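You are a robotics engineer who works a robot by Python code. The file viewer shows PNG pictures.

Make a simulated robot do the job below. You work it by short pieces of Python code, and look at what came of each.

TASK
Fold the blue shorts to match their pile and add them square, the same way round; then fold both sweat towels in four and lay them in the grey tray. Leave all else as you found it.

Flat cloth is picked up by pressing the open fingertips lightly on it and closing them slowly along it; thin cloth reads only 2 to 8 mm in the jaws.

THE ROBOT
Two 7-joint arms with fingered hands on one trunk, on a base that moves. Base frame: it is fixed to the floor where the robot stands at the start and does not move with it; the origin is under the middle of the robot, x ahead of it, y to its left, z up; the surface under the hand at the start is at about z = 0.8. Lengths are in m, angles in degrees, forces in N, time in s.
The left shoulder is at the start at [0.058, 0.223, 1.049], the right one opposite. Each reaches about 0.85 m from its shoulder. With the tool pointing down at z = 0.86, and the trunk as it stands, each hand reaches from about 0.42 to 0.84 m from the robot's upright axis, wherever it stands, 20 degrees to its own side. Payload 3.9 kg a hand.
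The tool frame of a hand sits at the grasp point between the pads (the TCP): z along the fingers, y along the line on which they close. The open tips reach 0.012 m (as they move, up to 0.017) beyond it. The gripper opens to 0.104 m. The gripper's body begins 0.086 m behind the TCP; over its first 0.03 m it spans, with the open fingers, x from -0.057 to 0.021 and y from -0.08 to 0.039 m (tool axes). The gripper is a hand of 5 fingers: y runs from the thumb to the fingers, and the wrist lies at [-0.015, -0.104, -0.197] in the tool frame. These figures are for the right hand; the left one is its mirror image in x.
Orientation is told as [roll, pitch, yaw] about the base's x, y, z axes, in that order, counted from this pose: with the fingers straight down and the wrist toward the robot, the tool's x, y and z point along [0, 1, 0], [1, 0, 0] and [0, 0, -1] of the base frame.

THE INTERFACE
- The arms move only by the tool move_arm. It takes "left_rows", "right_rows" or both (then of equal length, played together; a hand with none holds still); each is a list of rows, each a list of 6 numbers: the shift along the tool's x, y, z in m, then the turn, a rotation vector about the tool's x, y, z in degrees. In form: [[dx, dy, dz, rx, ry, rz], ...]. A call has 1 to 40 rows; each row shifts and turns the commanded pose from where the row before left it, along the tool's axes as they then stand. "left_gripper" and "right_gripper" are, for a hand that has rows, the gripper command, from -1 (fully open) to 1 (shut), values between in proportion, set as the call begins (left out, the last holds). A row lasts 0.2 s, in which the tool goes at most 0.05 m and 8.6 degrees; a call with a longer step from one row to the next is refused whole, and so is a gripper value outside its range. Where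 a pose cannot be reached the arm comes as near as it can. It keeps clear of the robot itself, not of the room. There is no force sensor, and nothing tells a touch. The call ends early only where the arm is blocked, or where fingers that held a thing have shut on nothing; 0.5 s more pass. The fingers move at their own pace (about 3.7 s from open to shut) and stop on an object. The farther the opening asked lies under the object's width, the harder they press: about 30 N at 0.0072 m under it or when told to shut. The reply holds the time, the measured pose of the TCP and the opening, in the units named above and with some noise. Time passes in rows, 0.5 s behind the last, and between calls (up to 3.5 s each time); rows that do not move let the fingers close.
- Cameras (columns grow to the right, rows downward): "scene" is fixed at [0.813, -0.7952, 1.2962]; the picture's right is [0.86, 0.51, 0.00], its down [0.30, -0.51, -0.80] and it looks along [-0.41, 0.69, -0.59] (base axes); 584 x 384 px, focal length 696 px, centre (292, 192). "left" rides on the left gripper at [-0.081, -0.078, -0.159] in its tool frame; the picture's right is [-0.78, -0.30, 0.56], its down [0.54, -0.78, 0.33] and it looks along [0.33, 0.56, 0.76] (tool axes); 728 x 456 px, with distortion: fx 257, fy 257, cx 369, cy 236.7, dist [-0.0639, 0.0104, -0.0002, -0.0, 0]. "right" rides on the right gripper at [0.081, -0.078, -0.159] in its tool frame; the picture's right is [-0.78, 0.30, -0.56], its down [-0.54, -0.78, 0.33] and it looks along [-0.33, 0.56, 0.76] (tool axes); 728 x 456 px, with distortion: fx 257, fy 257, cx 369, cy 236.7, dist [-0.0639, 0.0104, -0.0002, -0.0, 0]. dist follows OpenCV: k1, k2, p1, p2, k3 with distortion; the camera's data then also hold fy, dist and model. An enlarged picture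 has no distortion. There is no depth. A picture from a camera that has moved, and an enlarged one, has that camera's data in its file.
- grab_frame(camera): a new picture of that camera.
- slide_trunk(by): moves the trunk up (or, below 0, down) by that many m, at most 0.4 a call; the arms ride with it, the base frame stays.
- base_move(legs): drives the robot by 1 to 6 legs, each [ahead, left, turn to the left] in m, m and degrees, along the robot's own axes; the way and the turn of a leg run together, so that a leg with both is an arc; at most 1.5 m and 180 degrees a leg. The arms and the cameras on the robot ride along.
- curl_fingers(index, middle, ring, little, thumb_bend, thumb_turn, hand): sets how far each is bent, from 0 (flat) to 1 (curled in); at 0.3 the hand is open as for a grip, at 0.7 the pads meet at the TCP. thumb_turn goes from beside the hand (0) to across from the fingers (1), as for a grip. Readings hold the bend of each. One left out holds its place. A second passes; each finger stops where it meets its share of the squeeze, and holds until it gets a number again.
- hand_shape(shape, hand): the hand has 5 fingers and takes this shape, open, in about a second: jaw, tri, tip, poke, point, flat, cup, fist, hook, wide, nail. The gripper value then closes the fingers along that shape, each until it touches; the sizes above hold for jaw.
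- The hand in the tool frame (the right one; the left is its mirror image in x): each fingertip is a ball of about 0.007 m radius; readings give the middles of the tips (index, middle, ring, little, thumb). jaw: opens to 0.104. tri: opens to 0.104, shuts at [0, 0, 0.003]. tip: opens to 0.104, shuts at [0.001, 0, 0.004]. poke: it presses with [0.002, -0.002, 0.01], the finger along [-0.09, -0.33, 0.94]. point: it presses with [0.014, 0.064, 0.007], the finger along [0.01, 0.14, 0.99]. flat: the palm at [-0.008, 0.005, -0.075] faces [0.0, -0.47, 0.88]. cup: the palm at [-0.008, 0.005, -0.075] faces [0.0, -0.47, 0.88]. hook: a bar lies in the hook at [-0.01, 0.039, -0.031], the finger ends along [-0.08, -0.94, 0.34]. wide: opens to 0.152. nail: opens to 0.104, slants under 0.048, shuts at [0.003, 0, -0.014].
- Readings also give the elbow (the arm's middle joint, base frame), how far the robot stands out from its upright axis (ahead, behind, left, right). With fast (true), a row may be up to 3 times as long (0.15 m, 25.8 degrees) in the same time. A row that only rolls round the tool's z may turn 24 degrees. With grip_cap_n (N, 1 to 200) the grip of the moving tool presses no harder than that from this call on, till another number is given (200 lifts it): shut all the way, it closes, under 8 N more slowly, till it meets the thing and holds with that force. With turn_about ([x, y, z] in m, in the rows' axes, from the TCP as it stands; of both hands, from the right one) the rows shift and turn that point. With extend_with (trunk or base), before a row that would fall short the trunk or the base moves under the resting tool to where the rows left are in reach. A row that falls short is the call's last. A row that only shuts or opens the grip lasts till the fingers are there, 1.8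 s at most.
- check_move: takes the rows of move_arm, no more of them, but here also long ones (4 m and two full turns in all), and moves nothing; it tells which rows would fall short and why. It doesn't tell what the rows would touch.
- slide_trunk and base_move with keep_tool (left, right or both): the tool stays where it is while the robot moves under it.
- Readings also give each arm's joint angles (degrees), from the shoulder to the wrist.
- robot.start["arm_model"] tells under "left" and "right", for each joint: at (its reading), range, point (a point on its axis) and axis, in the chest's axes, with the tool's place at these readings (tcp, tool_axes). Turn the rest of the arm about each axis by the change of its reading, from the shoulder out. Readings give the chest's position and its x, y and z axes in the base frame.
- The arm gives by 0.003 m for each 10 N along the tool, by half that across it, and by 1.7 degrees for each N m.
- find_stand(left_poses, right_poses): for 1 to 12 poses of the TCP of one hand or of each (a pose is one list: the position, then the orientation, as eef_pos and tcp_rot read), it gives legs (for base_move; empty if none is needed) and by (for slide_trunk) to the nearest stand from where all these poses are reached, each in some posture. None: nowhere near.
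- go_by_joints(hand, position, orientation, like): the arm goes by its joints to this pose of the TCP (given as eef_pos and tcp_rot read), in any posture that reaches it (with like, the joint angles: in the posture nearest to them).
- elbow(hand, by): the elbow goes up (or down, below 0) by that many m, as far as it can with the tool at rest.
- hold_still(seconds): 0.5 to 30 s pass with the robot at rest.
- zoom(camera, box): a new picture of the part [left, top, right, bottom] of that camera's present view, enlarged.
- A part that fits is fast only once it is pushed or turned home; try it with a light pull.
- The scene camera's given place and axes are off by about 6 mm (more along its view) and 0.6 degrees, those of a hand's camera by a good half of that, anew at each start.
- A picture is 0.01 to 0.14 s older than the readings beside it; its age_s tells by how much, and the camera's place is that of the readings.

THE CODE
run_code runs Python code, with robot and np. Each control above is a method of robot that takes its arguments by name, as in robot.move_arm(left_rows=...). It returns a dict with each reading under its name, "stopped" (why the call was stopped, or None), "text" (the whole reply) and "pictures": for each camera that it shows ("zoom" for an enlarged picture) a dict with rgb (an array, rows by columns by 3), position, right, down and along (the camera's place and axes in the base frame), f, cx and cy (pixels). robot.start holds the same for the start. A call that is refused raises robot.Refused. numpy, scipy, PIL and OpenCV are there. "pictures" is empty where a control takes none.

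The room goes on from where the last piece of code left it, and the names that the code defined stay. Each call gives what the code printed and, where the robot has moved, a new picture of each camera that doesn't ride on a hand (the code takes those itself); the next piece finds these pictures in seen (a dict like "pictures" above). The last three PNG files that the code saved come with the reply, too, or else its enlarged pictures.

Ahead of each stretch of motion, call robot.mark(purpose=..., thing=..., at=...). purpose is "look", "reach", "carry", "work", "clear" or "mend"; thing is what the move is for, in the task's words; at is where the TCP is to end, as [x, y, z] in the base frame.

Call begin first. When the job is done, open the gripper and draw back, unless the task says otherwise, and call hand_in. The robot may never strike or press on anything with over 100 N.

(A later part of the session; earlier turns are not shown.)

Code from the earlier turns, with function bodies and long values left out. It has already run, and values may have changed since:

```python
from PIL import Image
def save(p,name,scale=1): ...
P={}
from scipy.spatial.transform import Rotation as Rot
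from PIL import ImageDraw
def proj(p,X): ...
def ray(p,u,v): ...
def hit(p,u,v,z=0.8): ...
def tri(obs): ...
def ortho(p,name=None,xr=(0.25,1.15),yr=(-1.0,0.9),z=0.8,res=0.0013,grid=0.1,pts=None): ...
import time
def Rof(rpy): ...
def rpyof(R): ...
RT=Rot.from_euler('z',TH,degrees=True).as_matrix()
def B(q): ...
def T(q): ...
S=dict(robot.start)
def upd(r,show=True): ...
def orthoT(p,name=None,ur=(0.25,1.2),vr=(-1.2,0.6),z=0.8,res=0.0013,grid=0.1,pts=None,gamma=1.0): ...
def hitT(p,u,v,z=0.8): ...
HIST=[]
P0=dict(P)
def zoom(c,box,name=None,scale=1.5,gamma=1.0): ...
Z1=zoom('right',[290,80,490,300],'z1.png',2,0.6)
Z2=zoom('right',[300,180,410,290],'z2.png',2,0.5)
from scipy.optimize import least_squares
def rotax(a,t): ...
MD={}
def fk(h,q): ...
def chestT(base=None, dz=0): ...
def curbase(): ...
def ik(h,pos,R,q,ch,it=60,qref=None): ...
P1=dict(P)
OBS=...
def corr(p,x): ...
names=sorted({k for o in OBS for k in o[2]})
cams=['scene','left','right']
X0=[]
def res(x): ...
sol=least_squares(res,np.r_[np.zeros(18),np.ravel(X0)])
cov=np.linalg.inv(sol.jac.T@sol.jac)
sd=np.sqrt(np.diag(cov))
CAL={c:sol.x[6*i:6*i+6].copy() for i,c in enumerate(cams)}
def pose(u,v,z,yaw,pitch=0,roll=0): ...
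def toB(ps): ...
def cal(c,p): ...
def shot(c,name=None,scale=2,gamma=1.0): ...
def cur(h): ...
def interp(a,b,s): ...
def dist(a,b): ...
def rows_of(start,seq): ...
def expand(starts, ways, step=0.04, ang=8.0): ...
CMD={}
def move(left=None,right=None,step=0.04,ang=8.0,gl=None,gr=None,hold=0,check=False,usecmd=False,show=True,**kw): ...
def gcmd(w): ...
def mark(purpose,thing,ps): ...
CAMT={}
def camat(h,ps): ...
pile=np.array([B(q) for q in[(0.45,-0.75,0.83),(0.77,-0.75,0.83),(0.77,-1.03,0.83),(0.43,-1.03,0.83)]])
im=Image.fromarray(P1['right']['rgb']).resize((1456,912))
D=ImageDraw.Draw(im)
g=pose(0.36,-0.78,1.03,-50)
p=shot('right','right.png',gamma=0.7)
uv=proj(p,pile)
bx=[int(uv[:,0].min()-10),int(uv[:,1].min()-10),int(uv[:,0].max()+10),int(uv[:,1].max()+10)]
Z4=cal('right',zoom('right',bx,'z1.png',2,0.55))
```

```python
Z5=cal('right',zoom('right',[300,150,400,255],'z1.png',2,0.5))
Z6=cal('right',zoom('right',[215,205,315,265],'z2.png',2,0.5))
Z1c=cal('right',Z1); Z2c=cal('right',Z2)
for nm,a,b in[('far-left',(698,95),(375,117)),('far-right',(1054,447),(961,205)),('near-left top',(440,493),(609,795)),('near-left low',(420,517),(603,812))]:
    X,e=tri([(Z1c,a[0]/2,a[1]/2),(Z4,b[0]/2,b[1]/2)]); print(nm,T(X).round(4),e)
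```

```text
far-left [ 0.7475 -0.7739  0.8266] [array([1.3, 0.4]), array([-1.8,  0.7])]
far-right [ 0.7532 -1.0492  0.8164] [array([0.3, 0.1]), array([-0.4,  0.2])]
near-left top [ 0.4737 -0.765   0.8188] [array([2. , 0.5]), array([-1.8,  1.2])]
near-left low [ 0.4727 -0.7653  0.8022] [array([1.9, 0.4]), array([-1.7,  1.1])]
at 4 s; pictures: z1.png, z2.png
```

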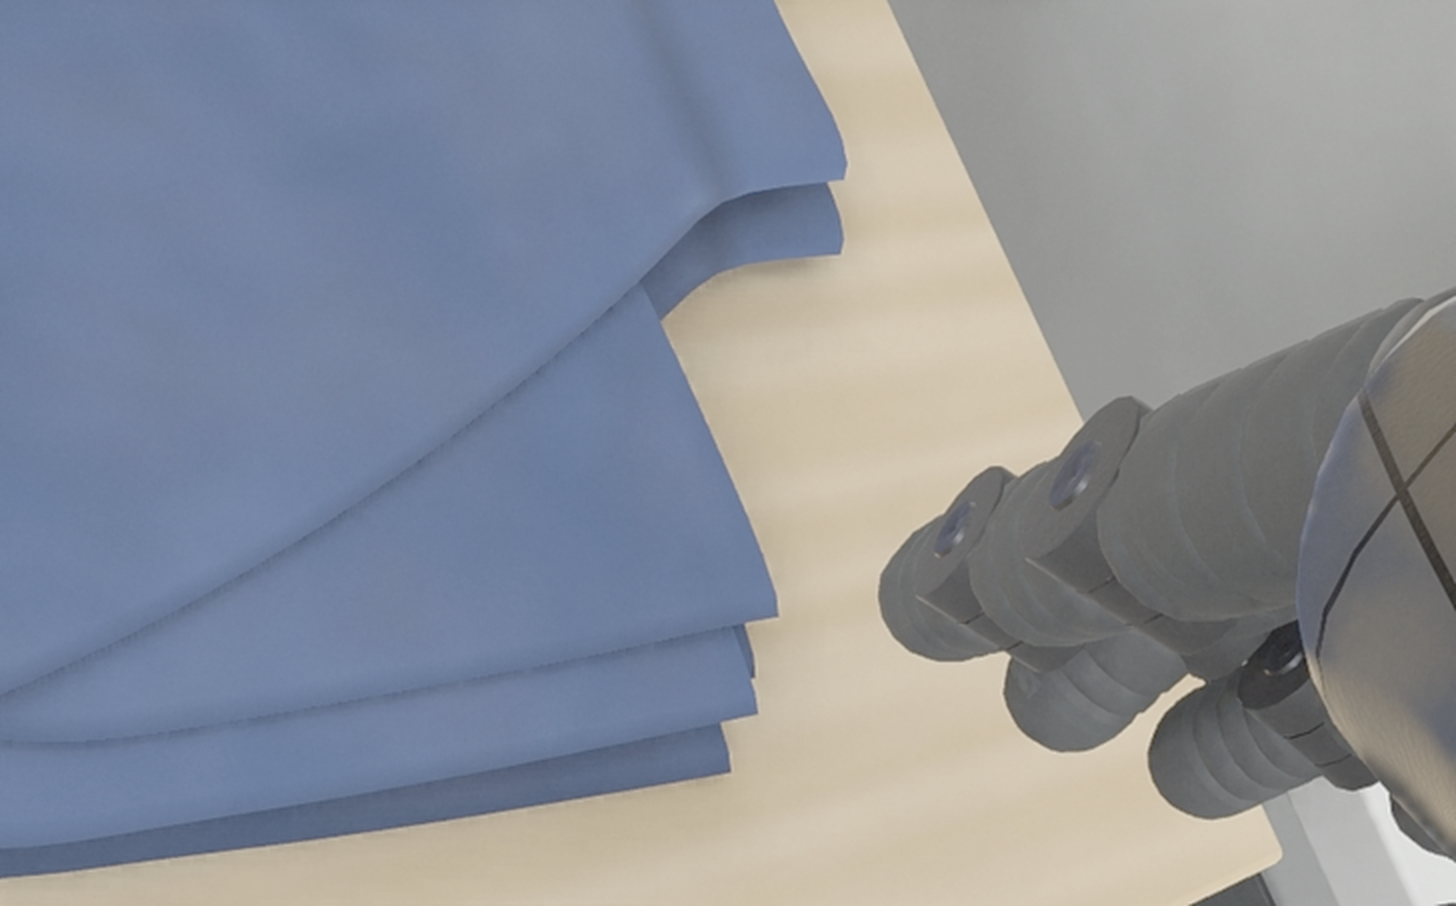

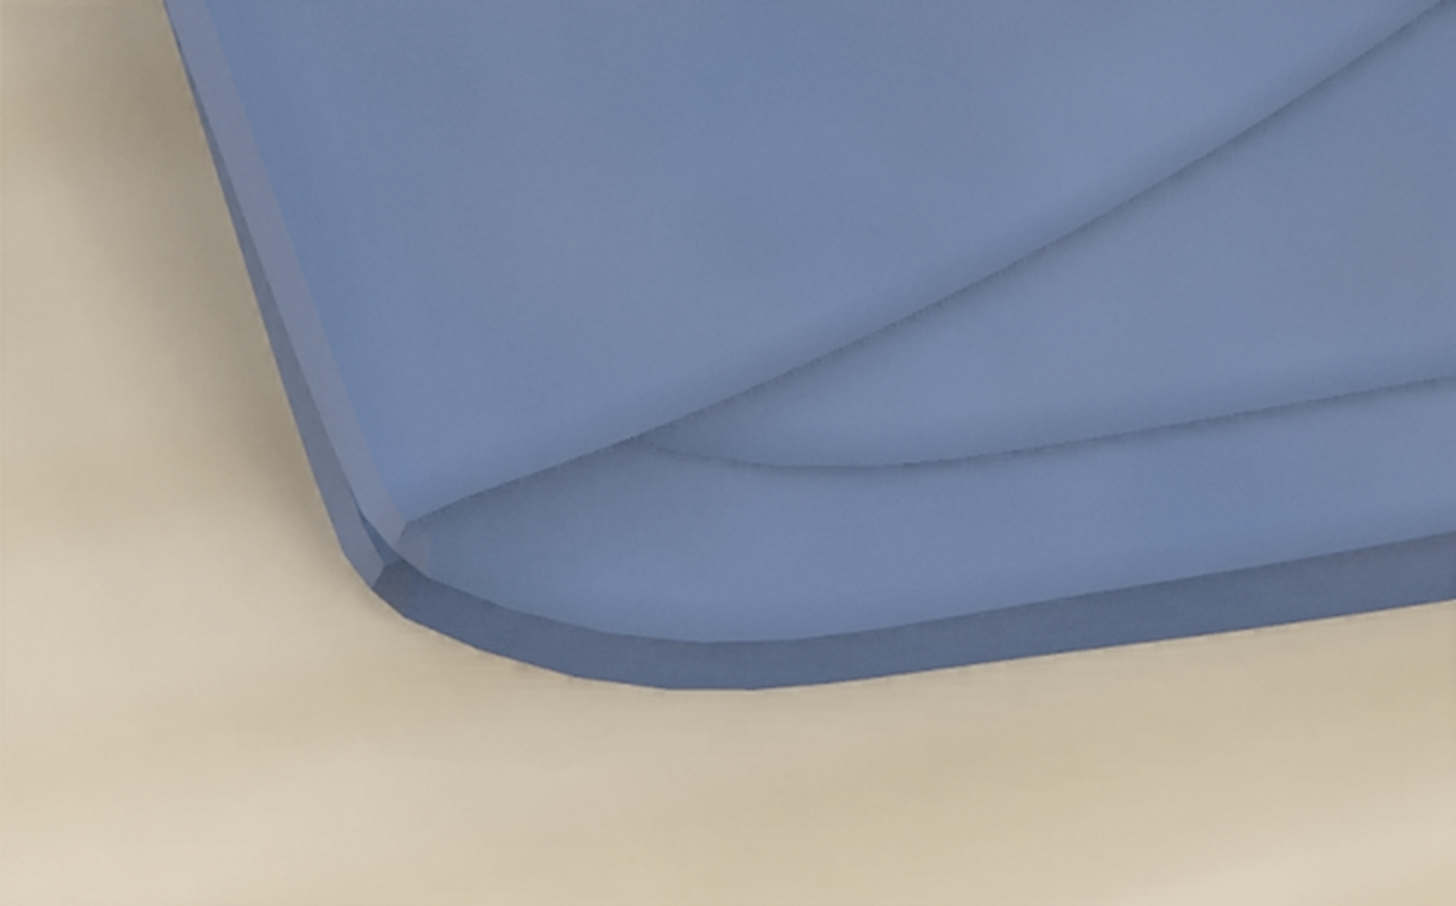

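```python
def segd(a,b,c,d):
    t=np.linspace(0,1,8)[:,None]; A_=a+(b-a)*t; C_=c+(d-c)*t
    return np.sqrt(((A_[:,None]-C_[None])**2).sum(-1)).min()
def caps(h,pts,ps):
    p,R=ps; m=1 if h=='right' else -1
    tp=lambda x,y,z:p+R@np.array([m*x,y,z])
    return [(pts[1],pts[3],.06),(pts[3],pts[5],.052),(pts[5],tp(-.015,-.01,-.09),.045),(tp(.081,-.078,-.159),tp(.05,-.1,-.18),.035),(tp(-.018,.02,-.07),tp(-.015,0,-.02),.04)]
def torso(cp,ch):
    c,A=ch; best=9
    for a,b,r in cp[1:]:
        X=((a+(b-a)*np.linspace(0,1,6)[:,None])-c)@A
        d=np.maximum(np.abs(X-[0.02,0,-0.05])-[0.12,0.14,0.2],0); best=min(best,np.linalg.norm(d,axis=1).min()-r)
    return best
SEED={'right':[[53,60,-50,90,90,-40,0],[70,30,-60,70,60,-60,40],[40,120,-30,120,100,-60,60],[90,20,-80,60,80,-60,-40]]}
SEED['left']=[[106,5,-82,97,60,-97,87],[70,30,-60,70,60,-60,40],[53,60,-50,90,90,-40,0],[40,120,-30,120,100,-60,60]]
def sols(h,ps,ch):
    out=[]
    for s in SEED[h]:
        q,e,pts=ik(h,ps[0],ps[1],s,ch,it=30)
        if e<2e-3:
            cp=caps(h,pts,ps)
            if torso(cp,ch)>0 and pts[3][2]>0.92: out.append((q,cp))
    return out
def pair(pl,pr,ch):
    L=sols('left',pl,ch)
    if not L: return 'L'
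    Rr=sols('right',pr,ch)
    if not Rr: return 'R'
    best=max(((min(segd(a[0],a[1],b[0],b[1])-a[2]-b[2] for a in l[1] for b in r[1]),l[0],r[0]) for l in L for r in Rr),key=lambda x:x[0])
    return best
def fmt(x): return '  %s '%x if isinstance(x,str) else '%4d'%(x[0]*1000)
t0=time.time()
vs=np.arange(-0.4,0.31,0.1); print('       ',' '.join('%4.1f'%v for v in vs))
for yl,yr in[(-90,-90),(-65,-60)]:
 for hd in(-15,-30,-45):
  for nm,pl,pr in[('start',pose(.875,-.135,.815,yl),pose(.475,-.02,.815,yr)),('end  ',pose(.875,-.50,.83,yl),pose(.475,-.615,.83,yr))]:
    print(yl,yr,hd,nm,' '.join(fmt(pair(pl,pr,chestT((0.14,v,hd)))) for v in vs))
print(time.time()-t0)
```

```text
-0.4 -0.3 -0.2 -0.1 -0.0  0.1  0.2  0.3
-90 -90 -15 start   L    L    L    L    L    L    L    L 
-90 -90 -15 end     L    L    L    L    L    L    L    L 
-90 -90 -30 start   R    R    R    R    R    L    L    L 
-90 -90 -30 end    160   L    L    L    L    L    L    L 
-90 -90 -45 start   R    R    R    R    R    R    L    L 
-90 -90 -45 end    140  194   L    L    L    L    L    L 
-65 -60 -15 start   R    R    R    R    L    L    L    L 
-65 -60 -15 end    162   L    L    L    L    L    L    L 
-65 -60 -30 start   R    R    R    R    R    17   L    L 
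-65 -60 -30 end    195  196   L    L    L    L    L    L 
-65 -60 -45 start   R    R    R    R    R    43   59   L 
-65 -60 -45 end    149  196  196   L    L    L    L    L 
3.0815131664276123
at 4 s; pictures: none, as the robot has not moved
```

```python
def lean(ps,du=0,dv=0):
    # lean the tool so that its body goes toward +u (du>0) or +v (dv>0), degrees
    return ps[0],Rot.from_euler('x',-dv,degrees=True).as_matrix()@Rot.from_euler('y',du,degrees=True).as_matrix()@ps[1]
vs=np.arange(-0.45,0.31,0.075); print(' '*25,' '.join('%4.2f'%v for v in vs))
for yl,yr in[(-85,-90),(-85,90),(-85,70)]:
 for hd in(0,-15,-30,-45,-60):
  for nm,pl,pr in[('start',lean(pose(.875,-.135,.815,yl),-20),pose(.475,-.02,.815,yr)),('end  ',lean(pose(.875,-.50,.83,yl),-25,-15),lean(pose(.475,-.615,.83,yr),0,-25))]:
    print('%4d %4d %4d'%(yl,yr,hd),nm,'    ',' '.join(fmt(pair(pl,pr,chestT((0.15,v,hd)))) for v in vs))
```

```text
-0.45 -0.38 -0.30 -0.22 -0.15 -0.07 0.00 0.08 0.15 0.23 0.30
 -85  -90    0 start        L    R    R    R    R    R    L    L    L    L    L 
 -85  -90    0 end          R    L    L    L    L    L    L    L    L    L    L 
 -85  -90  -15 start        R    R    R    R    R    R    R    R    L    L    L 
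 -85  -90  -15 end          R   166   L    L    L    L    L    L    L    L    L 
 -85  -90  -30 start        R    R    R    R    R    R    R    R    53   L    L 
 -85  -90  -30 end         166  166  166  166   L    L    L    L    L    L    L 
 -85  -90  -45 start        R    R    R    R    R    R    R    R    63   91   L 
 -85  -90  -45 end         166  166  166  166  166   L    L    L    L    L    L 
 -85  -90  -60 start        R    R    R    R    R    R    R    R    R    83  107
 -85  -90  -60 end         121  166  166  166  166  166   L    L    L    L    L 
 -85   90    0 start        L    R     1   31   53   42   L    L    L    L    L 
 -85   90    0 end         217   L    L    L    L    L    L    L    L    L    L 
 -85   90  -15 start        R    R    R    55   87  110  125   95   L    L    L 
 -85   90  -15 end         217  217   L    L    L    L    L    L    L    L    L 
 -85   90  -30 start        R    R    R    R    64  124  144  168  166   L    L 
 -85   90  -30 end          R   217  217  217   L    L    L    L    L    L    L 
 -85   90  -45 start        R    R    R    R    R    R   137  168  168  168   L 
 -85   90  -45 end          R   217  217  217   R    L    L    L    L    L    L 
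 -85   90  -60 start        R    R    R    R    R    R    R   134  168  168  168
 -85   90  -60 end         205  217  217   R    R    R    L    L    L    L    L 
 -85   70    0 start        L    R   -23   18   56   47   L    L    L    L    L 
 -85   70    0 end         217   L    L    L    L    L    L    L    L    L    L 
 -85   70  -15 start        R    R    R    27   66  115  130   98   L    L    L 
 -85   70  -15 end         217  217   L    L    L    L    L    L    L    L    L 
 -85   70  -30 start        R    R    R    R    31   88  150  175  166   L    L 
 -85   70  -30 end          R   217  217  217   L    L    L    L    L    L    L 
 -85   70  -45 start        R    R    R    R    R    R   104  175  176  176   L 
 -85   70  -45 end          R    R   217  217  217   L    L    L    L    L    L 
 -85   70  -60 start        R    R    R    R    R    R    R   121  176  176  176
 -85   70  -60 end          R   217  217  217   R    R    L    L    L    L    L
at 4 s; pictures: none, as the robot has not moved
```

```python
def emu(ps,base):
    b=curbase(); Rb=Rot.from_euler('z',b[2]-base[2],degrees=True).as_matrix()
    return Rb@(ps[0]-[base[0],base[1],0])+[b[0],b[1],0],Rb@ps[1]
def chk(left=None,right=None,base=None,quiet=False,step=0.2,ang=30):
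    f=(lambda w:[emu(p,base) for p in w]) if base is not None else (lambda w:w)
    ways={h:f(w) for h,w in(('left',left),('right',right)) if w is not None}
    st={h:cur(h) for h in ways}; args={h+'_rows':rows_of(st[h],ways[h]) for h in ways}
    try: r=robot.check_move(**args)
    except robot.Refused as e: return 'refused '+str(e)
    return '\n'.join(l for l in r['text'].split('\n') if 'fingertips' not in l)
def fold1(n=6):
    L=[];Rr=[]
    for s in np.linspace(0,1,n+1):
        c=np.cos(np.pi*s); sn=np.sin(np.pi*s)
        L.append(lean(pose(.872,-.317+.165*c,.815+.015*s+.11*sn,-85+10*s),-20-5*s,-15*s))
        Rr.append(lean(pose(.485,-.317+.28*c,.815+.015*s+.17*sn,85),0,-25*s))
    return L,Rr
L,Rr=fold1()
up=lambda ps,dz:(ps[0]+[0,0,dz],ps[1])
for base in[(0.15,-0.24,-22),(0.15,-0.2,-28),(0.15,-0.28,-15),(0.15,-0.12,-22)]:
    print(base,chk([up(L[0],.1)]+L,[up(Rr[0],.1)]+Rr,base));print()
```

```text
(0.15, -0.24, -22) right hand would fall short: row 1, 2, 3, 4, 5, 8 (row 1: joint 4 at its end (1 is at the shoulder); short by 0.644 m and 129.0 degrees; another posture of the arm reaches the last pose; with extend_with the robot looks for a place from which the rows are in reach)

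(0.15, -0.2, -28) right hand would fall short: row 1, 2, 3, 4, 5, 8 (row 1: joint 4 at its end (1 is at the shoulder); short by 0.637 m and 135.0 degrees; another posture of the arm reaches the last pose; with extend_with the robot looks for a place from which the rows are in reach)

(0.15, -0.28, -15) right hand would fall short: row 1, 2, 3, 4, 5 (row 1: joint 4 at its end (1 is at the shoulder); short by 0.641 m and 123.0 degrees; another posture of the arm reaches the last pose; with extend_with the robot looks for a place from which the rows are in reach)

(0.15, -0.12, -22) left hand would fall short: row 6, 7, 8 (row 6: the arm is stretched; short by 0.013 m and 0.0 degrees; no clear posture reaches the last pose from here; it does with the base 0.1 m ahead and 0.0 to the left and the trunk moved by -0.15; with extend_with the robot looks for a place from which the rows are in reach)
right hand would fall short: row 1, 2, 3, 4, 8 (row 1: joint 4 at its end (1 is at the shoulder); short by 0.521 m and 123.0 degrees; another posture of the arm reaches the last pose; with extend_with the robot looks for a place from which the rows are in reach)
at 4 s; pictures: scene
```

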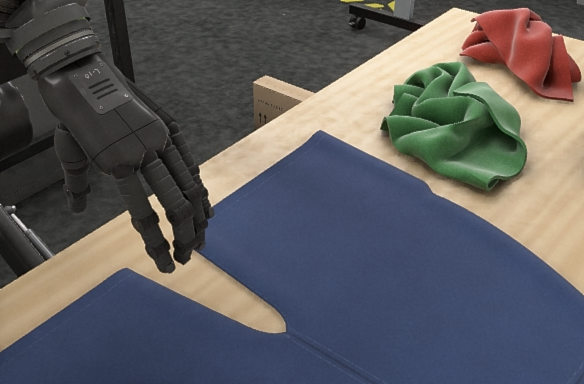

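```python
def rel(base,x,y,z,yaw):
    Rb=Rot.from_euler('z',base[2],degrees=True).as_matrix()
    return Rb@np.array([x,y,z])+[base[0],base[1],0],Rof([0,0,yaw+base[2]])
for base in[(0.15,-0.24,-22),(0.15,-0.2,-28),(0.15,-0.28,-15),(0.13,-0.12,-22),(0.12,-0.05,-22)]:
    print(base,chk([rel(base,.68,.15,.97,-20),up(L[0],.1)]+L,[rel(base,.52,-.35,1.0,30),up(Rr[0],.1)]+Rr,base));print()
```

```text
(0.15, -0.24, -22) right hand would fall short: row 2, 3, 4, 5, 6, 9 (row 2: joint 2 at its end (1 is at the shoulder); short by 0.322 m and 34.0 degrees; another posture of the arm reaches the last pose; with extend_with the robot looks for a place from which the rows are in reach)

(0.15, -0.2, -28) right hand would fall short: row 2, 3, 4, 5, 6, 9 (row 2: joint 2 at its end (1 is at the shoulder); short by 0.31 m and 35.0 degrees; another posture of the arm reaches the last pose; with extend_with the robot looks for a place from which the rows are in reach)

(0.15, -0.28, -15) right hand would fall short: row 2, 3, 4, 5, 6 (row 2: joint 2 at its end (1 is at the shoulder); short by 0.328 m and 32.0 degrees; another posture of the arm reaches the last pose; with extend_with the robot looks for a place from which the rows are in reach)

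(0.13, -0.12, -22) left hand would fall short: row 7, 8, 9 (row 7: the arm is stretched; short by 0.042 m and 1.0 degrees; no clear posture reaches the last pose from here; it does with the base 0.1 m ahead and 0.0 to the left and the trunk moved by -0.15; with extend_with the robot looks for a place from which the rows are in reach)
right hand would fall short: row 2, 3, 4, 5, 6, 9 (row 2: joint 1, 2 at its end (1 is at the shoulder); short by 0.207 m and 27.0 degrees; another posture of the arm reaches the last pose; with extend_with the robot looks for a place from which the rows are in reach)

(0.12, -0.05, -22) left hand would fall short: row 6, 7, 8, 9 (row 6: the arm is stretched; short by 0.046 m and 2.0 degrees; no clear posture reaches the last pose from here; it does with the base 0.141 m ahead and -0.141 to the left; with extend_with the robot looks for a place from which the rows are in reach)
right hand would fall short: row 2, 3, 4, 5, 8, 9 (row 2: joint 2 at its end (1 is at the shoulder); short by 0.144 m and 21.0 degrees; the last pose is in reach with the trunk moved by -0.15 m; with extend_with the robot looks for a place from which the rows are in reach)
at 4 s; pictures: scene
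```

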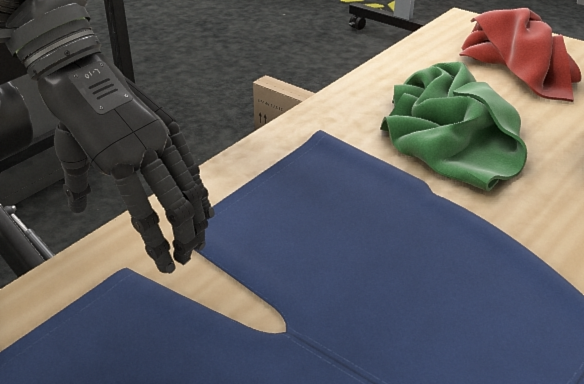

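```python
rng=np.random.default_rng(0)
def allsols(h,ps,ch,n=60):
    out=[]
    for i in range(n):
        rg=MD[h]['rng']; s=rg[:,0]+(rg[:,1]-rg[:,0])*rng.random(7); s[1]=rng.uniform(-10,80)
        q,e,pts=ik(h,ps[0],ps[1],s,ch,it=40)
        if e<1e-3:
            mg=np.minimum(q-rg[:,0],rg[:,1]-q).min(); out.append((mg,q.round(0),pts[3].round(2),round(torso(caps(h,pts,ps),ch),3)))
    return sorted(out,key=lambda x:-x[0])
for base,ps in[((0.13,-0.05,-25),Rr[0]),((0.13,-0.05,-25),up(Rr[0],.1)),((0.14,-0.27,-25),Rr[-1])]:
    print(base)
    for o in allsols('right',ps,chestT(base))[:12]: print('  ',round(o[0]),o[1],o[2],o[3])
print('left')
for base,ps in[((0.13,-0.05,-25),L[0]),((0.14,-0.27,-25),L[-1])]:
    print(base)
    for o in allsols('left',ps,chestT(base))[:6]: print('  ',round(o[0]),o[1],o[2],o[3])
```

```text
(0.13, -0.05, -25)
   29 [ 95.   6. -92. 103.  95. -52. -16.] [ 0.38 -0.42  1.02] 0.084
   26 [ 76.   3. -74. 103.  80. -73. -17.] [ 0.36 -0.4   0.92] 0.084
   25 [ 113.    2. -109.  103.  114.  -34.  -23.] [ 0.38 -0.41  1.12] 0.084
   24 [ 70.   1. -67. 103.  75. -81. -19.] [ 0.35 -0.38  0.89] 0.084
   24 [ 69.   1. -67. 103.  75. -81. -19.] [ 0.35 -0.38  0.89] 0.084
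   22 [ 119.   -1. -116.  103.  -54.   27.  149.] [ 0.38 -0.39  1.15] 0.084
   22 [ 66.  -1. -64. 103.  72. -85. -20.] [ 0.35 -0.37  0.87] 0.084
   21 [ 122.   -2. -118.  103.  133.  -25.  -35.] [ 0.38 -0.38  1.16] 0.084
   20 [ 62.  -3. -60. 103.  69. -89. -22.] [ 0.34 -0.36  0.86] 0.084
   19 [ 117.    1. -113.  103.  -59.   30.  153.] [ 0.38 -0.4   1.14] 0.084
   18 [ 59.  -5. -57. 103.  66. -93. -23.] [ 0.34 -0.34  0.84] 0.084
   18 [ 58.  -5. -56. 103.  65. -93. -24.] [ 0.34 -0.34  0.84] 0.084
(0.13, -0.05, -25)
   29 [114.   6. -92. 102. 114. -51. -19.] [ 0.37 -0.42  1.13] 0.067
   29 [114.   6. -92. 102. 115. -51. -19.] [ 0.37 -0.42  1.13] 0.067
   28 [118.   5. -97. 102. 120. -46. -22.] [ 0.37 -0.42  1.15] 0.067
   28 [102.   5. -81. 102. 103. -63. -14.] [ 0.38 -0.42  1.07] 0.067
   28 [102.   5. -80. 102. 102. -63. -14.] [ 0.38 -0.42  1.06] 0.067
   27 [ 124.    4. -102.  102.  128.  -42.  -26.] [ 0.36 -0.41  1.18] 0.067
   27 [ 97.   4. -76. 102.  98. -68. -13.] [ 0.38 -0.42  1.04] 0.067
   27 [ 96.   4. -74. 102.  97. -70. -13.] [ 0.39 -0.41  1.03] 0.067
   25 [ 132.    2. -110.  102.  -37.   35.  143.] [ 0.35 -0.39  1.22] 0.067
   24 [ 133.    1. -112.  102.  -33.   34.  140.] [ 0.34 -0.38  1.22] 0.067
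   24 [ 89.   1. -67. 102.  91. -78. -12.] [ 0.39 -0.4   0.99] 0.067
   19 [ 144.   -4. -122.  102.   -6.   30.  118.] [ 0.32 -0.34  1.27] 0.067
(0.14, -0.27, -25)
   38 [ 82.  51. -79.  86. -39.  77.  95.] [ 0.19 -0.8   0.99] 0.287
   34 [ 75.  49. -67.  86. -45.  81. 100.] [ 0.19 -0.8   0.96] 0.284
   32 [ 71.  48. -62.  86. 132. -83. -79.] [ 0.19 -0.79  0.95] 0.281
   32 [ 71.  48. -61.  86. -49.  83. 102.] [ 0.19 -0.79  0.94] 0.281
   30 [ 107.   49. -117.   86.  -16.   69.   79.] [ 0.21 -0.8   1.07] 0.282
   29 [ 74.  49. -67.  86. 135. -81. -80.] [ 0.19 -0.8   0.96] 0.283
   25 [ 110.   47. -122.   86.  -13.   69.   76.] [ 0.21 -0.8   1.08] 0.279
   23 [ 60.  42. -42.  86. -59.  92. 108.] [ 0.2  -0.77  0.9 ] 0.264
   22 [ 59.  41. -40.  86. 120. -93. -72.] [ 0.2  -0.77  0.89] 0.262
   22 [ 59.  41. -40.  86. -60.  93. 108.] [ 0.2  -0.77  0.89] 0.262
   22 [ 84.  51. -81.  86. 142. -77. -85.] [ 0.19 -0.81  0.99] 0.287
   21 [ 58.  40. -38.  86. -62.  94. 109.] [ 0.2  -0.77  0.89] 0.259
left
(0.13, -0.05, -25)
   52 [ 98.  36. -95.  61. 104. -42. -48.] [0.6  0.17 1.04] 0.262
   51 [ 74.  28. -44.  61.  67. -64. -50.] [0.58 0.14 0.94] 0.243
   49 [ 73.  27. -41.  61.  65. -66. -51.] [0.58 0.14 0.93] 0.24
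   45 [ 70.  23. -31.  61.  58. -70. -53.] [0.58 0.12 0.91] 0.229
   44 [  72.   25.  -36.   61. -119.   68.  128.] [0.58 0.13 0.92] 0.234
   43 [  71.   24.  -33.   61. -121.   69.  127.] [0.58 0.13 0.92] 0.232
(0.14, -0.27, -25)
   36 [ 95.  13. -83.  47.  68. -55. -25.] [ 0.6  -0.18  1.02] 0.21
   35 [ 92.  12. -76.  47.  62. -58. -26.] [ 0.6  -0.18  1.01] 0.209
   35 [ 90.  12. -71.  47.  58. -60. -27.] [ 0.6  -0.18  1.  ] 0.209
   33 [ 86.  10. -58.  47.  48. -64. -31.] [ 0.59 -0.19  0.98] 0.205
   32 [ 85.   9. -55.  47.  46. -65. -32.] [ 0.59 -0.19  0.97] 0.203
   29 [ 81.   6. -43.  47.  36. -68. -36.] [ 0.58 -0.21  0.96] 0.196
at 4 s; pictures: none, as the robot has not moved
```

```python
B1=(0.13,-0.05,-25)
Lg=lean(pose(.872,-.14,.815,-85),-15); Rg=pose(.485,-.025,.815,85)
Lp=emu(up(Lg,.11),B1); Rp=emu(up(Rg,.11),B1)
print(Lp[0],Rp[0])
Rw=rel(curbase(),.47,-.33,1.0,15)
print(chk([Lp],[Rw]))
mark('reach','blue shorts',Rp)
move([Lp],[Rw],gl=gcmd(0.04),gr=gcmd(0.04))
a=toB(Rp)
r=upd(robot.go_by_joints(hand='right',position=a[:3],orientation=a[3:],like=[110,6,-90,102,110,-54,-17]))
print(r['left_fingertips'],r['right_fingertips'])
```

```text
[ 0.73477529 -0.09891851  0.925     ] [ 0.33543307 -0.15824638  0.925     ]
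every row is in reach
t 7.7 stopped None base [-0.0203, -0.3312, -7.7] trunk [-0.174, 0.218]
  left T [ 0.7346 -0.0988  0.9247] [ 15.1  -1.5 -60.3] w 0.0387 q [98.7, 34.1, -72.5, 55.5, 95.1, -65.3, -46.9] elb [0.36 0.06 1.05]
  right T [ 0.492  -0.6598  1.002 ] [ 0.2 -0.1 15.1] w 0.039 q [1.6, 118.0, 19.3, 114.2, 107.7, -51.6, 19.6] elb [ 0.12 -0.84  1.2 ]
   err left [-0.2  0.1 -0.3] mm 0.3 deg
   err right [-2.2  1.1  2. ] mm 0.2 deg
t 12.6 stopped None base [-0.0203, -0.3312, -7.7] trunk [-0.174, 0.218]
  left T [ 0.7347 -0.0972  0.9247] [ 15.1  -1.6 -60.3] w 0.0387 q [99.0, 34.3, -72.9, 55.9, 95.3, -65.2, -46.6] elb [0.36 0.06 1.05]
  right T [ 0.3351 -0.158   0.9256] [ 1.000e-01 -1.000e-01  1.099e+02] w 0.039 q [109.3, 3.8, -85.7, 101.1, 108.8, -56.7, -14.3] elb [ 0.4  -0.55  1.1 ]
[[-0.0065, 0.0269, 0.0039], [0.0115, 0.0276, 0.0038], [0.0271, 0.0283, 0.0007], [0.0425, 0.0301, -0.0113], [-0.0001, -0.0276, 0.0026]] [[0.0057, 0.0274, 0.0036], [-0.0099, 0.0268, 0.0039], [-0.0274, 0.0283, -0.0002], [-0.0433, 0.0297, -0.0118], [0.0002, -0.0279, 0.0031]]
at 13 s; pictures: scene
```

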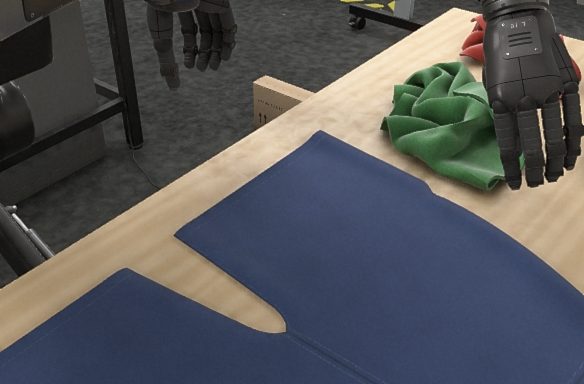

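```python
for base in[(0.13,-0.05,-25),(0.13,-0.12,-22),(0.15,-0.2,-22),(0.15,-0.24,-18),(0.16,-0.22,-25),(0.14,-0.27,-25)]:
    print(base,chk([up(L[0],.1)]+L,[up(Rr[0],.1)]+Rr,base));print()
shot('left','left.png',gamma=0.7);shot('right','right.png',gamma=0.7)
```

```text
(0.13, -0.05, -25) left hand would fall short: row 5, 6, 7, 8 (row 5: joint 4 at its end (1 is at the shoulder); short by 0.011 m and 0.0 degrees; no clear posture reaches the last pose from here; it does with the base 0.141 m ahead and -0.141 to the left; with extend_with the robot looks for a place from which the rows are in reach)
right hand would fall short: row 8 (row 8: joint 5, 6 at its end (1 is at the shoulder); short by 0.041 m and 2.0 degrees; the last pose is in reach with the trunk moved by -0.15 m; with extend_with the robot looks for a place from which the rows are in reach)

(0.13, -0.12, -22) left hand would fall short: row 6, 7, 8 (row 6: the arm is stretched; short by 0.045 m and 2.0 degrees; no clear posture reaches the last pose from here; it does with the base 0.1 m ahead and 0.0 to the left and the trunk moved by -0.15; with extend_with the robot looks for a place from which the rows are in reach)

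(0.15, -0.2, -22) left hand would fall short: row 8 (row 8: the arm is stretched; short by 0.034 m and 1.0 degrees; the last pose is in reach with the trunk moved by -0.1 m; with extend_with the robot looks for a place from which the rows are in reach)

(0.15, -0.24, -18) every row is in reach

(0.16, -0.22, -25) every row is in reach

(0.14, -0.27, -25) right hand would fall short: row 1, 2, 3 (row 1: joint 2 at its end (1 is at the shoulder); short by 0.051 m and 0.0 degrees; another posture of the arm reaches the last pose; with extend_with the robot looks for a place from which the rows are in reach)
at 13 s; pictures: scene, left.png, right.png
```

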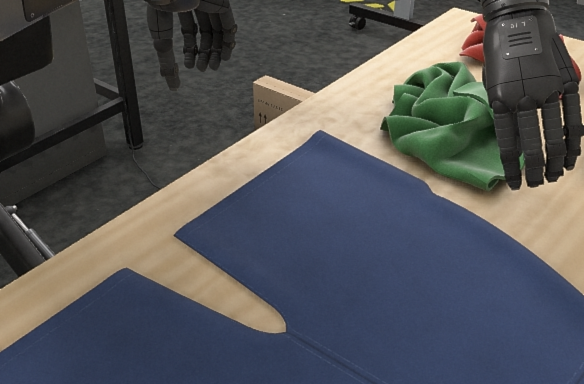

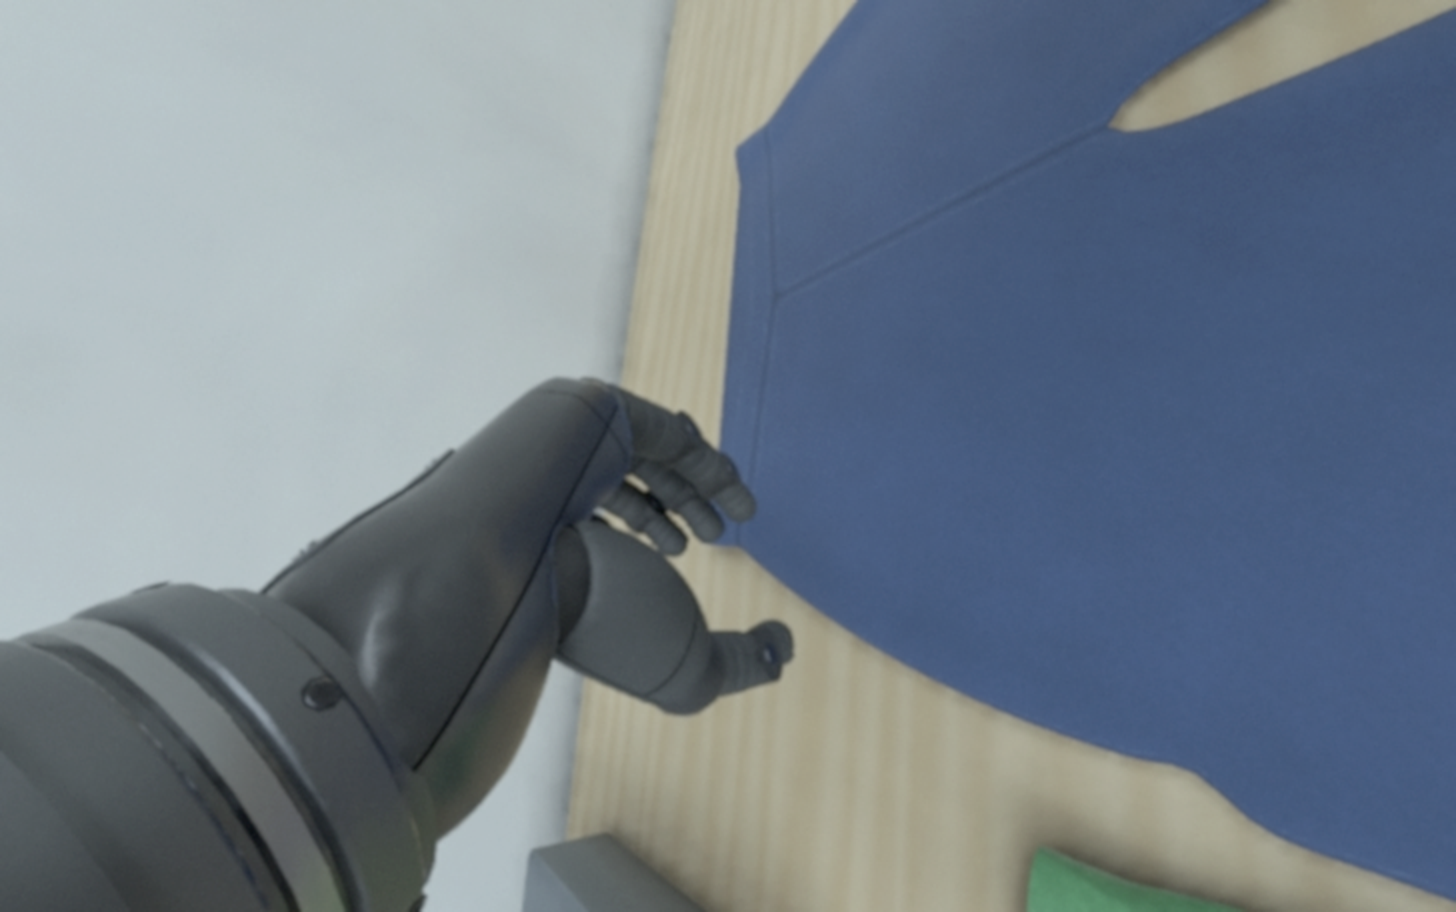

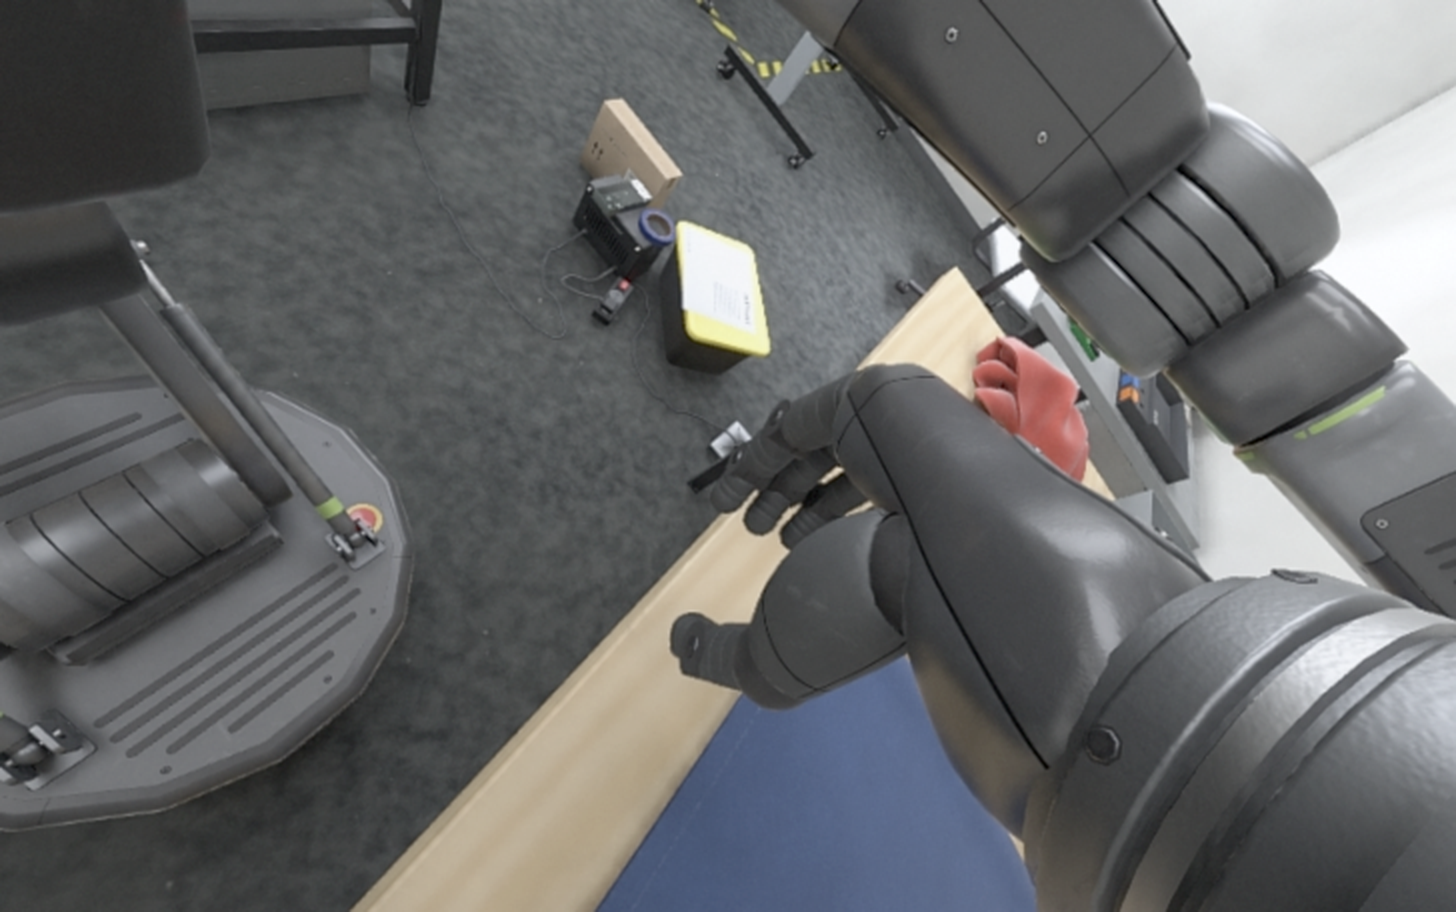

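```python
ps=shot('scene'); pr=P['right']; pl=P['left']
X,e=tri([(ps,51,66),(pr,102,80)]); print('chest corner',T(X)-[*curbase()[:2],0],e)
for nm,u,v,z in[('ybox',667,362,0),('ybox',720,373,0),('psu',575,215,0),('strip',600,322,0),('leg',418,103,0),('foot',692,490,0.03),('adapter',715,450,0),('cable',555,337,0)]:
    print(nm,hitT(pr,u/2,v/2,z).round(2))
X,e=tri([(pl,737/2,151/2),(cal('left',P1['left']),781/2,165/2),(cal('right',P0['right']),896/2,270/2)]); print('waist R',T(X),e)
X,e=tri([(cal('left',P0['left']),834/2,112/2),(cal('right',P0['right']),661/2,6/2)]); print('waist L',T(X),e)
X,e=tri([(pl,777/2,297/2),(cal('left',P1['left']),647/2,338/2),(cal('right',P0['right']),763/2,170/2)]); print('F',T(X),e)
orthoT(pl,'o_left.png',ur=(0.4,1.15),vr=(-0.7,0.2),z=0.805,res=0.0008,grid=0.05,gamma=0.7)
for base in[(0.16,-0.22,-21),(0.15,-0.23,-21),(0.14,-0.24,-20)]:
    print(base,chk([up(L[0],.1)]+L,[up(Rr[0],.1)]+Rr,base));print()
```

```text
chest corner [0.06928912 0.14354974 0.87301093] [array([-3. , -0.7]), array([6.9, 3.2])]
ybox [0.11 0.7  0.  ]
ybox [0.22 0.83 0.  ]
psu [-0.37  0.78  0.  ]
strip [-0.08  0.61  0.  ]
leg [-0.79  0.6   0.  ]
foot [0.41 0.47 0.03]
adapter [0.37 0.63 0.  ]
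cable [-0.09  0.47  0.  ]
waist R [ 0.91483833 -0.51190862  0.80965431] [array([-0.3,  0.2]), array([-0.8,  0.8]), array([0.5, 0.8])]
waist L [ 0.90813093 -0.1285002   0.82053444] [array([-0.1, -0.4]), array([-0.2,  0.2])]
F [ 0.85036318 -0.31896955  0.80585484] [array([-0. ,  0.1]), array([-0.3,  0. ]), array([0.1, 0.3])]
(0.16, -0.22, -21) every row is in reach

(0.15, -0.23, -21) every row is in reach

(0.14, -0.24, -20) every row is in reach
at 13 s; pictures: scene, o_left.png
```

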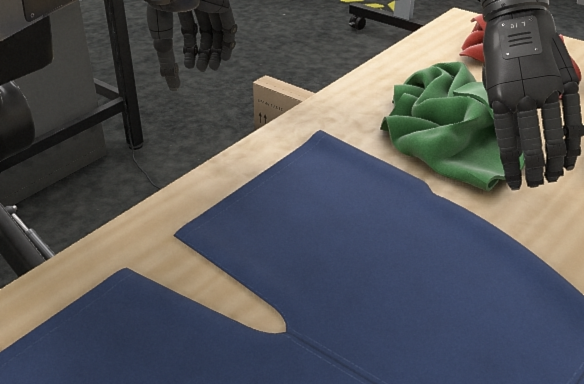

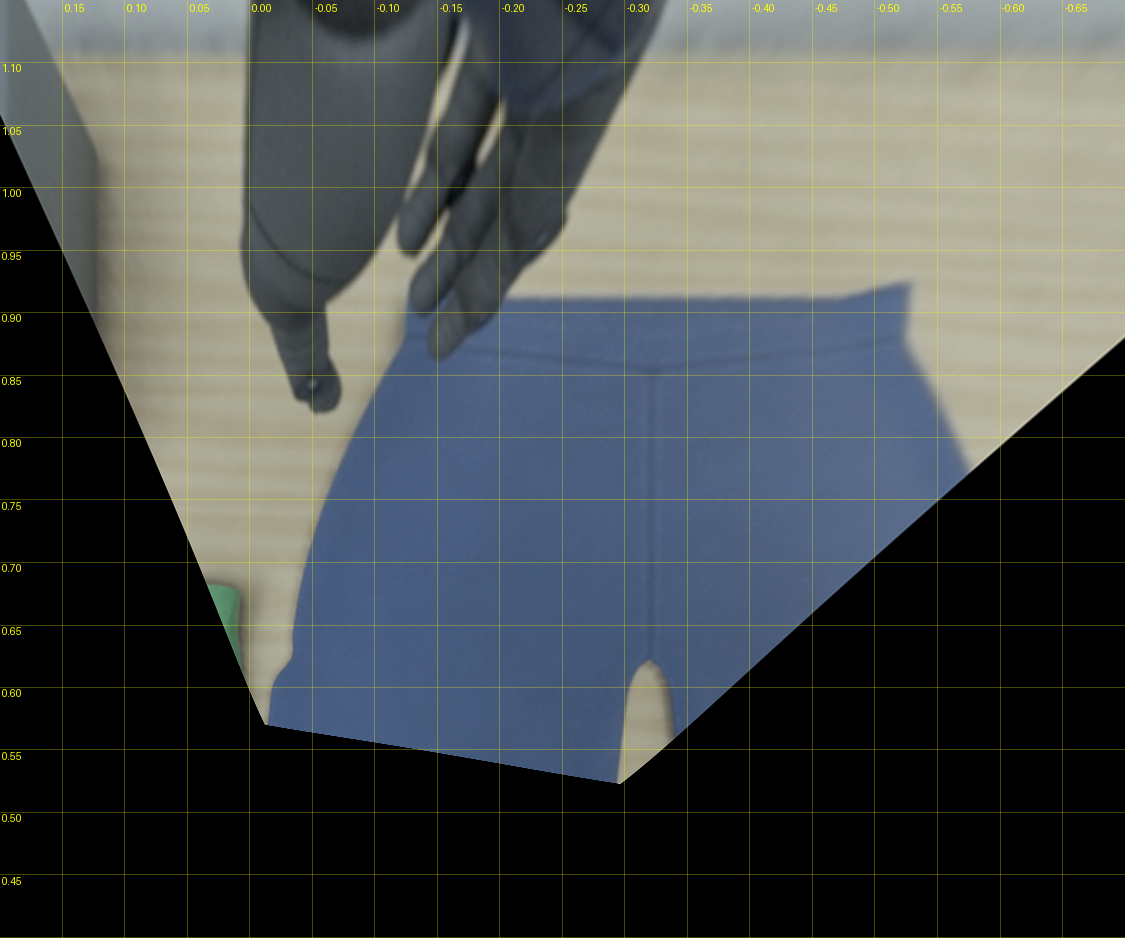

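```python
def leg_to(base,frm=None):
    b=curbase() if frm is None else np.array(frm); th=np.radians(base[2]-b[2])
    d=Rot.from_euler('z',-b[2],degrees=True).as_matrix()[:2,:2]@(np.array(base[:2])-b[:2])
    V=np.eye(2) if abs(th)<1e-6 else np.array([[np.sin(th),-(1-np.cos(th))],[1-np.cos(th),np.sin(th)]])/th
    a=np.linalg.solve(V,d); return [float(a[0]),float(a[1]),float(np.degrees(th))]
def drive(*bases,**kw):
    legs=[];f=None
    for b in bases: legs.append(leg_to(b,f)); f=b
    r=upd(robot.base_move(legs=legs,**kw)); print('base T',curbase().round(3)); return r
Lg=lean(pose(.878,-.142,.811,-87),-12); Rg=pose(.478,-.023,.811,87)
mark('reach','blue shorts',Lg)
drive((0.15,-0.23,-21))
print(chk([up(Lg,.035),Lg],[up(Rg,.035),Rg]))
```

```text
t 14.5 stopped None base [0.1136, -0.2447, -28.7] trunk [-0.174, 0.218]
  left T [ 0.8973 -0.2659  0.9233] [ 15.   -1.6 -81.2] w 0.0387 q [99.0, 34.2, -72.9, 55.8, 95.3, -65.2, -46.7] elb [0.61 0.02 1.05]
  right T [ 0.5027 -0.1798  0.9247] [ 0.2 -0.1 88.9] w 0.039 q [109.2, 3.8, -85.7, 100.9, 108.8, -56.7, -14.4] elb [ 0.42 -0.58  1.1 ]
base T [  0.145  -0.227 -21.   ]
every row is in reach
at 15 s; pictures: scene
```

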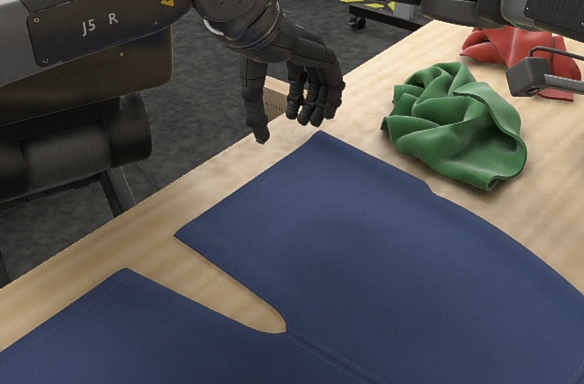

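```python
move([up(Lg,.06),up(Lg,.025)],[up(Rg,.06),up(Rg,.025)])
pl=shot('left','left.png',gamma=0.7);pr=shot('right','right.png',gamma=0.7)
def tips(h):
    p,R=cur(h); return np.array(S[h+'_fingertips'])@R.T+p
print(tips('left').round(4)); print(tips('right').round(4))
z=zoom('scene',[240,50,420,190],'z1.png',2,0.7)
```

```text
t 16.9 stopped None base [0.1137, -0.2446, -28.7] trunk [-0.174, 0.218]
  left T [ 0.8758 -0.1435  0.8379] [ 11.8  -0.5 -86.9] w 0.0387 q [87.6, 49.5, -69.5, 62.4, 103.9, -66.7, -63.3] elb [0.57 0.1  1.01]
  right T [ 0.477  -0.0228  0.8364] [ 0.   0.  87.1] w 0.039 q [101.6, -22.3, -93.6, 86.1, 91.7, -48.6, 0.4] elb [ 0.45 -0.43  1.06]
   err left [-2.2 -1.5  1.9] mm 0.3 deg
   err right [-1.   0.2  0.4] mm 0.1 deg
[[ 0.8717 -0.1708  0.833 ]
 [ 0.8893 -0.1705  0.8368]
 [ 0.904  -0.1703  0.843 ]
 [ 0.9167 -0.1713  0.8579]
 [ 0.8748 -0.116   0.8351]]
[[ 0.4726  0.0049  0.8328]
 [ 0.4882  0.0035  0.8325]
 [ 0.5058  0.0041  0.8366]
 [ 0.5217  0.0047  0.8482]
 [ 0.4753 -0.0507  0.8333]]
at 17 s; pictures: scene, left.png, right.png, z1.png
```

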